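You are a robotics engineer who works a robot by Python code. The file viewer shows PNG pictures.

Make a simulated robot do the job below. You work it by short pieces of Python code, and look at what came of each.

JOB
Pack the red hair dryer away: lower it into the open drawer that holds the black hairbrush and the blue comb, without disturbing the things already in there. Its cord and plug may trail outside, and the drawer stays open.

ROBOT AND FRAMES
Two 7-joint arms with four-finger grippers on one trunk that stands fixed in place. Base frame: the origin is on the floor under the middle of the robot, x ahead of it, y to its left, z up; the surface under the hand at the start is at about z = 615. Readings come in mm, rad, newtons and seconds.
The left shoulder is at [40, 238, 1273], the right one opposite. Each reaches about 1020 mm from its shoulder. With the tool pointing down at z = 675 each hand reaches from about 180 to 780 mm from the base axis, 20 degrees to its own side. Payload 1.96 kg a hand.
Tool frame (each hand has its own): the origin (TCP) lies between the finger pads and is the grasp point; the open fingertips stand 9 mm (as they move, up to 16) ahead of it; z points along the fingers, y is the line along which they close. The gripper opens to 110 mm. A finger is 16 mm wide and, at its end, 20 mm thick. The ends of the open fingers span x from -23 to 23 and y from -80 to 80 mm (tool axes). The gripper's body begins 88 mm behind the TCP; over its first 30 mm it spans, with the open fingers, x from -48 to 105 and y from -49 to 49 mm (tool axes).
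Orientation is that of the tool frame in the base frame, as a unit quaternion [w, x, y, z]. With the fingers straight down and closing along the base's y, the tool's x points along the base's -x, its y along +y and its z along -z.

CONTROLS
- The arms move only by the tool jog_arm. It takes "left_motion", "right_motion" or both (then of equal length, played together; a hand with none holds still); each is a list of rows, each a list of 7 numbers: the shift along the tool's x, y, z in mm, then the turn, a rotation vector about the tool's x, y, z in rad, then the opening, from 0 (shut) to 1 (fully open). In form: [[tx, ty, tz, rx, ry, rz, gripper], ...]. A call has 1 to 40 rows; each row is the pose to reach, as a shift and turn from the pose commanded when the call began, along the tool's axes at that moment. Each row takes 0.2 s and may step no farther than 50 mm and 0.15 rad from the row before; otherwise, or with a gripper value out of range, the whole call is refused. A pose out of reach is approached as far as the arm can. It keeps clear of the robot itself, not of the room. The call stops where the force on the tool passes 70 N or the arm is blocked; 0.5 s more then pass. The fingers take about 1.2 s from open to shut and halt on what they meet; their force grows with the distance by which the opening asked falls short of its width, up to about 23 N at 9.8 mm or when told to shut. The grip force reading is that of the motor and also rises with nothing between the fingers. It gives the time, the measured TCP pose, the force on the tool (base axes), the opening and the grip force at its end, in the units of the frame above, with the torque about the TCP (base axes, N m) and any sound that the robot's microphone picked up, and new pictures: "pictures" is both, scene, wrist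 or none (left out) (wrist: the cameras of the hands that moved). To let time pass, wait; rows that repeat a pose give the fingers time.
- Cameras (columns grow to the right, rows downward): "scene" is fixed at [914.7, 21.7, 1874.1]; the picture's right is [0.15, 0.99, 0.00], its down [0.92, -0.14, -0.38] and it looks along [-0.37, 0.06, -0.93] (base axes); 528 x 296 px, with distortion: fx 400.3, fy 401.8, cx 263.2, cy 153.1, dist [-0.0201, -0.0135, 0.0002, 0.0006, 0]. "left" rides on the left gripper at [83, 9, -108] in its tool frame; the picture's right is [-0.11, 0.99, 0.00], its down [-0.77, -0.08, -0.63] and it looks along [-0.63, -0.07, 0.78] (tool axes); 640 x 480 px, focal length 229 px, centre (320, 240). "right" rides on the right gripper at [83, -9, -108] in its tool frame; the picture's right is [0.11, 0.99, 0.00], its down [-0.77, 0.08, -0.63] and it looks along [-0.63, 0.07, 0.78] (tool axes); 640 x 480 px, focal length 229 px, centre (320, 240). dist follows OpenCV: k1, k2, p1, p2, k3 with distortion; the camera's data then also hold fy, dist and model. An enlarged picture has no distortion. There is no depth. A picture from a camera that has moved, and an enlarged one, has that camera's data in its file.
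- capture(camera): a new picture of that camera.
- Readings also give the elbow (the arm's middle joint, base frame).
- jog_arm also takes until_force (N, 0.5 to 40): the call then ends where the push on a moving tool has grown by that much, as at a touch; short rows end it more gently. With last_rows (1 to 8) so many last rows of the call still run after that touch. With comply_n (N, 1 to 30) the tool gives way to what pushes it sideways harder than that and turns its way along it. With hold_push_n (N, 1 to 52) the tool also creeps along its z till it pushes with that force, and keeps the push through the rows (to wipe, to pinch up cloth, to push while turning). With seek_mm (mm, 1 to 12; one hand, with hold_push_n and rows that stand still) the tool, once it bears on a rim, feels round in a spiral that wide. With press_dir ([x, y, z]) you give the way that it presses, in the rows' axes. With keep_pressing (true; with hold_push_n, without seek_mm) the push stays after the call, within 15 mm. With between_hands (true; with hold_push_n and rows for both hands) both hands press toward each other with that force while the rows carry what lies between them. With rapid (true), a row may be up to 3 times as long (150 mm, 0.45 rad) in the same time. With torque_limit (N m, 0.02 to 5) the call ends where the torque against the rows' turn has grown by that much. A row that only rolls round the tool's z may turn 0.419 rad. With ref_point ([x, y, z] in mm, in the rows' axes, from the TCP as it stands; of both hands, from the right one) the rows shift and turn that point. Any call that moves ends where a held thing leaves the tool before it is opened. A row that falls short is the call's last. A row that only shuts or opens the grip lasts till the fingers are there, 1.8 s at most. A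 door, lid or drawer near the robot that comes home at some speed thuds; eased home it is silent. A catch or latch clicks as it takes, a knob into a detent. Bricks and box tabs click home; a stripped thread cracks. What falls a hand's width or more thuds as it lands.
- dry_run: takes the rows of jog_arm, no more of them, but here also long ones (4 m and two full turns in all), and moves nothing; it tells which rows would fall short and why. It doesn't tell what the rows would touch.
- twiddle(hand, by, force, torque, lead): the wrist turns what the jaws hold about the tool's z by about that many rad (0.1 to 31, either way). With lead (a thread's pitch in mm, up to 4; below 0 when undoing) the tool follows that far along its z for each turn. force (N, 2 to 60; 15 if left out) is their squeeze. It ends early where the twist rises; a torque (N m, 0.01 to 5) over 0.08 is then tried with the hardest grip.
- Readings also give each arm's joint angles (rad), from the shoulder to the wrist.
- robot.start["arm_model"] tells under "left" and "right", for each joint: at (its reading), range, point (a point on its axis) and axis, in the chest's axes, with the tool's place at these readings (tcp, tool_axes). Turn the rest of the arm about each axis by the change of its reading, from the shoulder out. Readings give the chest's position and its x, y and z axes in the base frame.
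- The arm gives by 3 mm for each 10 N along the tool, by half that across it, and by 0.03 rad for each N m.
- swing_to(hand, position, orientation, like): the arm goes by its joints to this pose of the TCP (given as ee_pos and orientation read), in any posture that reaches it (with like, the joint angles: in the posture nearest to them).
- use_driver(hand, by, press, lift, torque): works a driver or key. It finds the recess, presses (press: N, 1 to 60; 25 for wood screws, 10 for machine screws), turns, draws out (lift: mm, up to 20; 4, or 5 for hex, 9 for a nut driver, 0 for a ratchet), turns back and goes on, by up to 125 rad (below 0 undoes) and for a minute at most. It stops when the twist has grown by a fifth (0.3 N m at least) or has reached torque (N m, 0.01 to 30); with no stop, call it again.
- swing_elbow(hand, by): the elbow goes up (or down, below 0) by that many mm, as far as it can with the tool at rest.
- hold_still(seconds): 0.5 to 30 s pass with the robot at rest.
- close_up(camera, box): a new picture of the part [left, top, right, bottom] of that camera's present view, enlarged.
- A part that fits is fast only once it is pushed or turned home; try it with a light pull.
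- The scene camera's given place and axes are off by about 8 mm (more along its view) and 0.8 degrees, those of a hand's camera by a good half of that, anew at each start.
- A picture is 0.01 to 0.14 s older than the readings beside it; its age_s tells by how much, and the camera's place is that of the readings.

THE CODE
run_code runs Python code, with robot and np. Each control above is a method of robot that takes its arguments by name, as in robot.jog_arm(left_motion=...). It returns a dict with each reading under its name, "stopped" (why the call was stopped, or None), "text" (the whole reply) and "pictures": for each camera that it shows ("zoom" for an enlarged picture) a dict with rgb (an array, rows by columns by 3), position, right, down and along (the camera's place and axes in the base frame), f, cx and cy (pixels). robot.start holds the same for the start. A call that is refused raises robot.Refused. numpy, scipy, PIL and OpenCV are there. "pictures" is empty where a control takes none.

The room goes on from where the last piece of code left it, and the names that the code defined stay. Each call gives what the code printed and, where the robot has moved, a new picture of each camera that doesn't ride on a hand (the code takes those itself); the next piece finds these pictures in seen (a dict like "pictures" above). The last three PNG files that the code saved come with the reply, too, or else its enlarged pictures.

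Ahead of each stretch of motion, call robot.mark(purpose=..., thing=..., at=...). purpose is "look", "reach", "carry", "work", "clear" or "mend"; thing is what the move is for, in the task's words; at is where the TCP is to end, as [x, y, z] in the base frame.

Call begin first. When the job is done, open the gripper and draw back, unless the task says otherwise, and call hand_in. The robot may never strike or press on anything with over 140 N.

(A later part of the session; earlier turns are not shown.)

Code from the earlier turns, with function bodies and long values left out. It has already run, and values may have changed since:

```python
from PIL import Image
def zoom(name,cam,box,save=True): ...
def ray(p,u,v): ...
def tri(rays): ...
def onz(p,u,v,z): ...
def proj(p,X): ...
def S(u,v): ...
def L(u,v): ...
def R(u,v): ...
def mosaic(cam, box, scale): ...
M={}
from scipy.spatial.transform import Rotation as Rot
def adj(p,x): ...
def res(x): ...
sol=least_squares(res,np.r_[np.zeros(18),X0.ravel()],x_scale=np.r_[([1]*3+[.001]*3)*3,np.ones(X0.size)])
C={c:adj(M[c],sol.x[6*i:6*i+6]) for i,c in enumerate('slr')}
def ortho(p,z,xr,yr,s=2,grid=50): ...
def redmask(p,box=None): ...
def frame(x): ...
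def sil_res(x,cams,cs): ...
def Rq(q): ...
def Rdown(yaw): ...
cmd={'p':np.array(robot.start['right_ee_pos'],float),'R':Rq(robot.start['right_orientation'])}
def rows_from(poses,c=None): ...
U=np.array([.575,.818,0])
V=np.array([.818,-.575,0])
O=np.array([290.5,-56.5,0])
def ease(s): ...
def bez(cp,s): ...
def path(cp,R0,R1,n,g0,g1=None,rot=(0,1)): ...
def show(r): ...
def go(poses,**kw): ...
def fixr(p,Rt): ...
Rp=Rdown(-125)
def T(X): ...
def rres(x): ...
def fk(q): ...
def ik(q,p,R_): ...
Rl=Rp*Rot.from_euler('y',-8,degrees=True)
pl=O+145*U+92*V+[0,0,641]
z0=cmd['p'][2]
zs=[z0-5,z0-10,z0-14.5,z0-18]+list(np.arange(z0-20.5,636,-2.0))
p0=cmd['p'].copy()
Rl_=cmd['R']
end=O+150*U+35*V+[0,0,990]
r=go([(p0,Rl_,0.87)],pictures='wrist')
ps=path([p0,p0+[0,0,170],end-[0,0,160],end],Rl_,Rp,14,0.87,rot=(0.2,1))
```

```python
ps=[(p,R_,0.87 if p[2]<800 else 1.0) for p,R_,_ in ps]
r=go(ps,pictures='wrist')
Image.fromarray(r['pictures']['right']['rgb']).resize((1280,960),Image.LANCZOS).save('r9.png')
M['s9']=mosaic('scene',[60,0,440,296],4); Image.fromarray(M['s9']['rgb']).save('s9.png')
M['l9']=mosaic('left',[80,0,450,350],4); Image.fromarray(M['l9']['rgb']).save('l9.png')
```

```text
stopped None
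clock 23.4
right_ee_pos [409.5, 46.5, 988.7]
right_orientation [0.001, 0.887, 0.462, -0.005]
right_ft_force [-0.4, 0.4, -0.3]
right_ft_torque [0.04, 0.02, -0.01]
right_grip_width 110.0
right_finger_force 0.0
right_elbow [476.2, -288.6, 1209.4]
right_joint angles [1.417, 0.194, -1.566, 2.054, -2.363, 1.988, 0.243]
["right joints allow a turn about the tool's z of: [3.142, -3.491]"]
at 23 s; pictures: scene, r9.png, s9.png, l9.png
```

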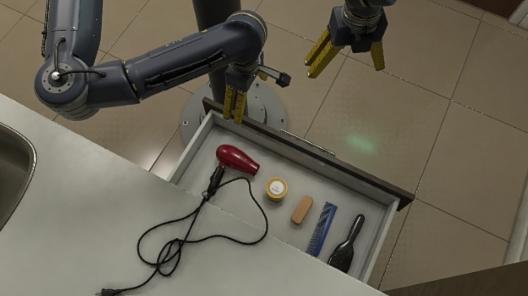

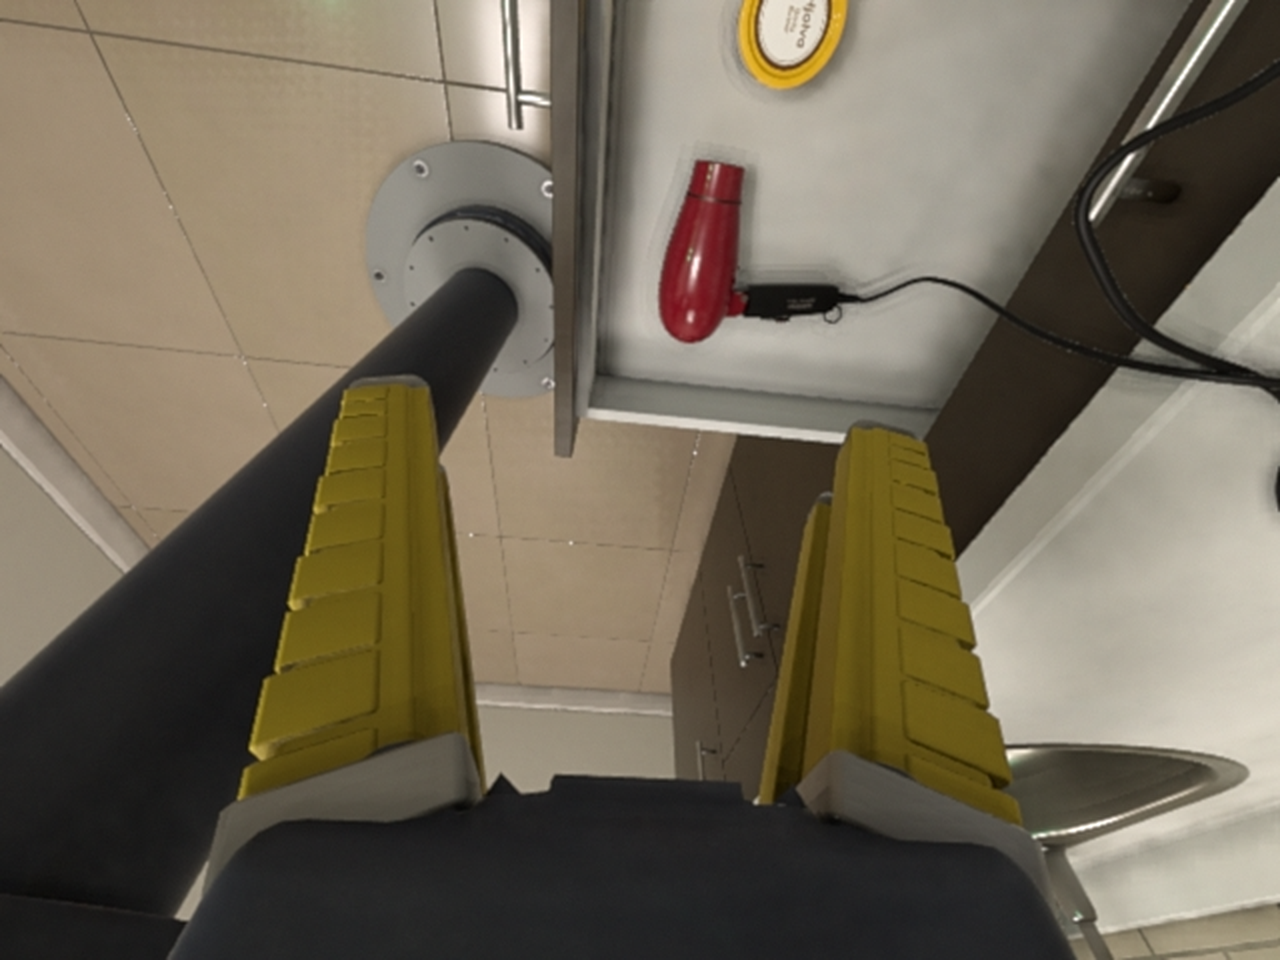

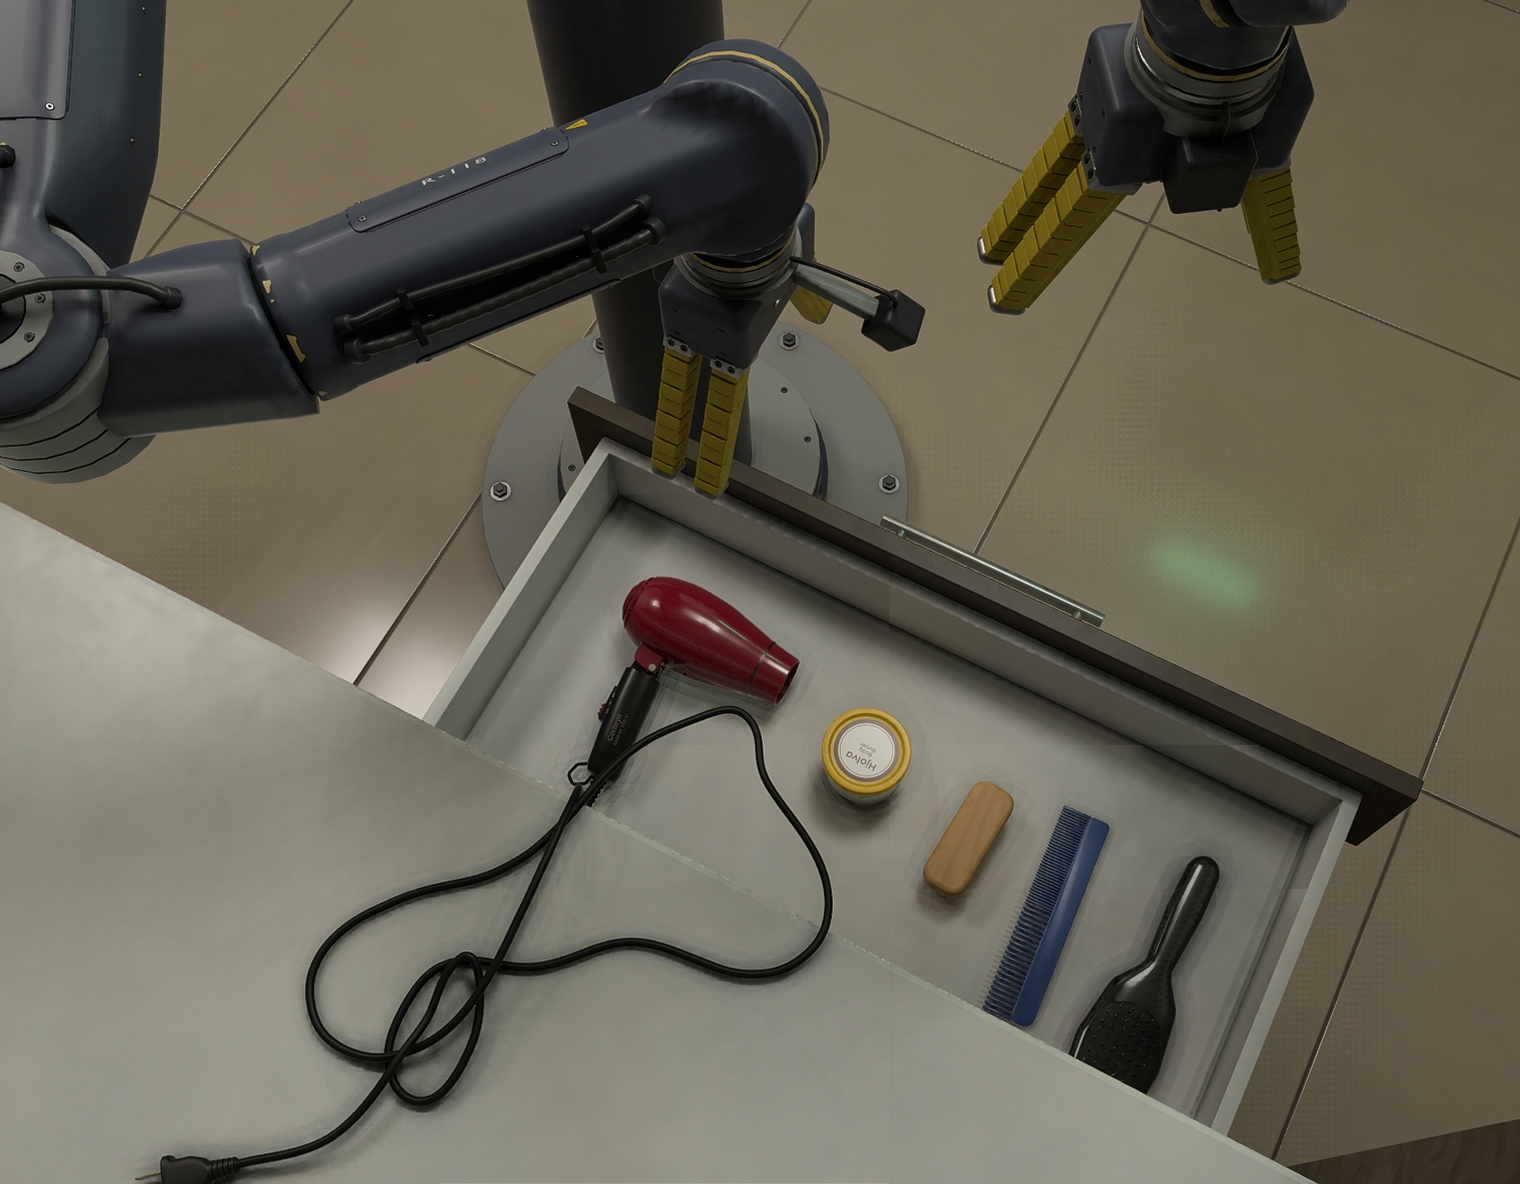

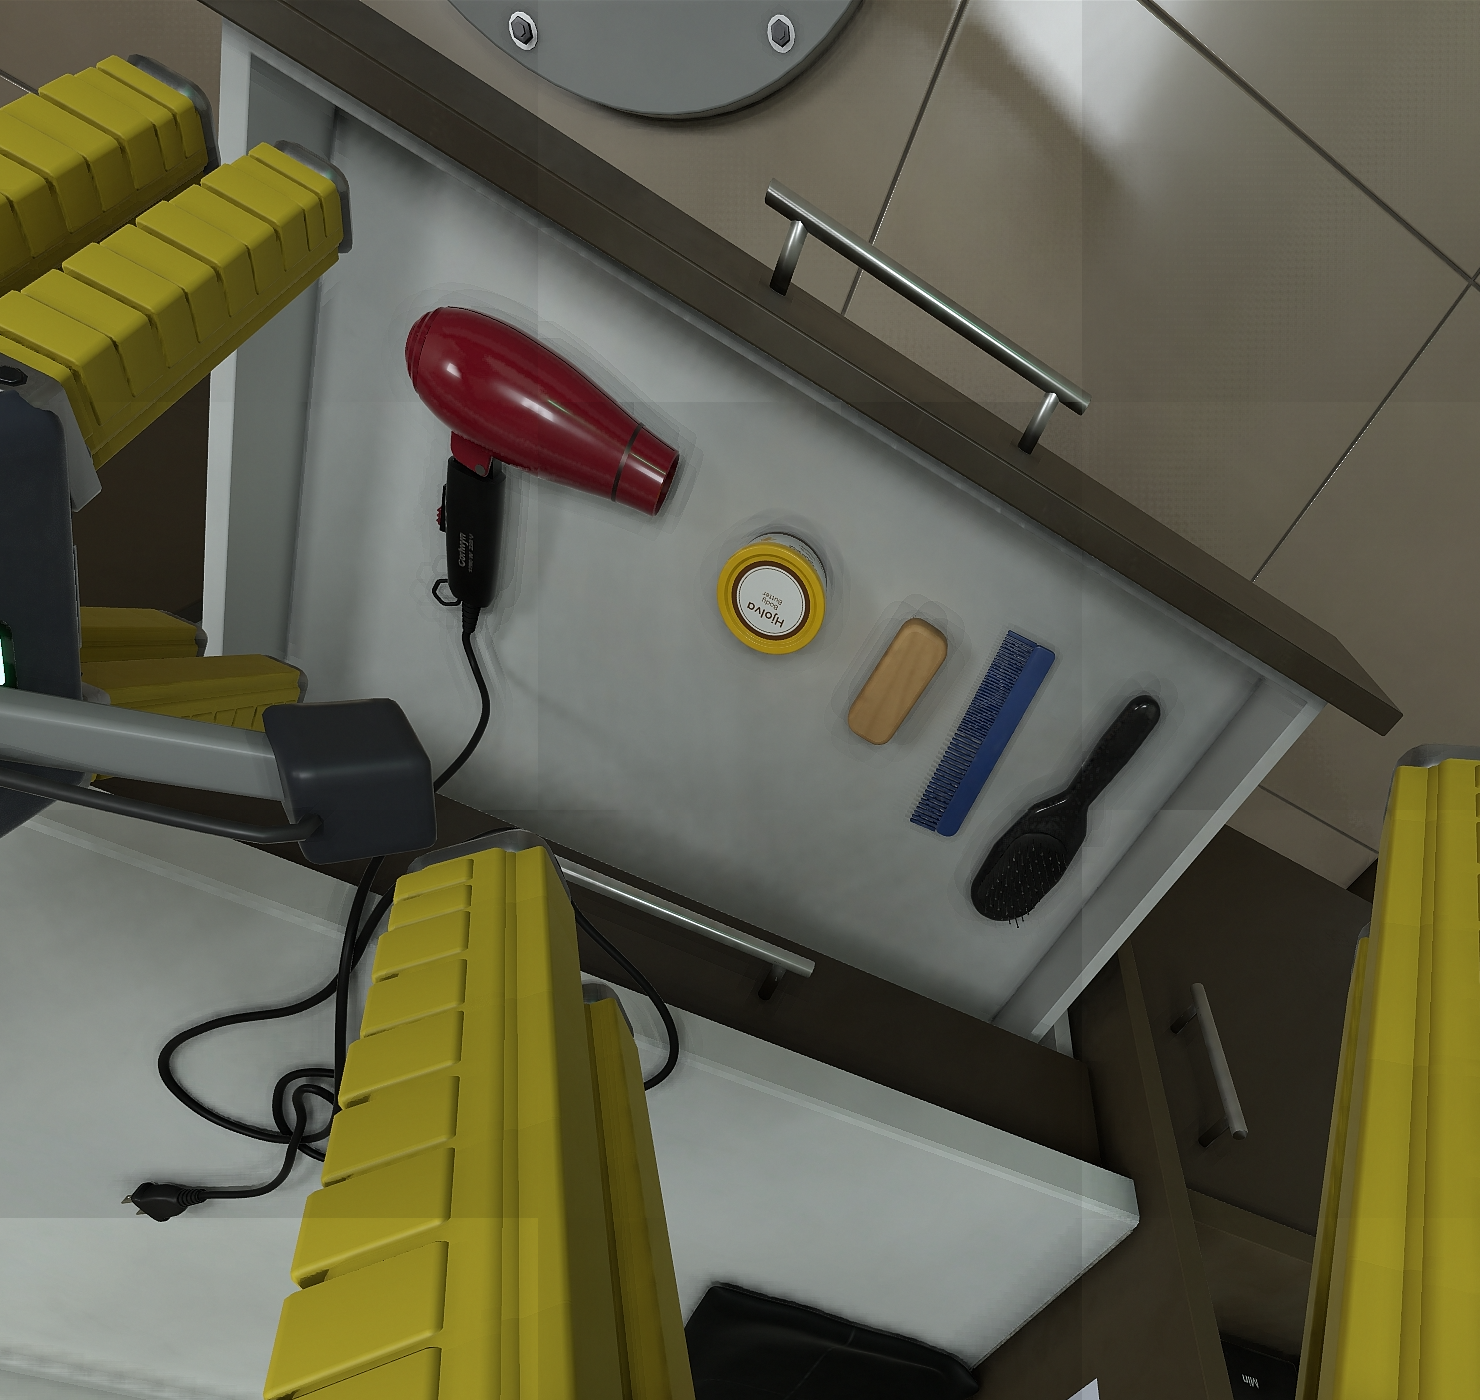

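Request:
hand_in()

```text
Handed in.
```

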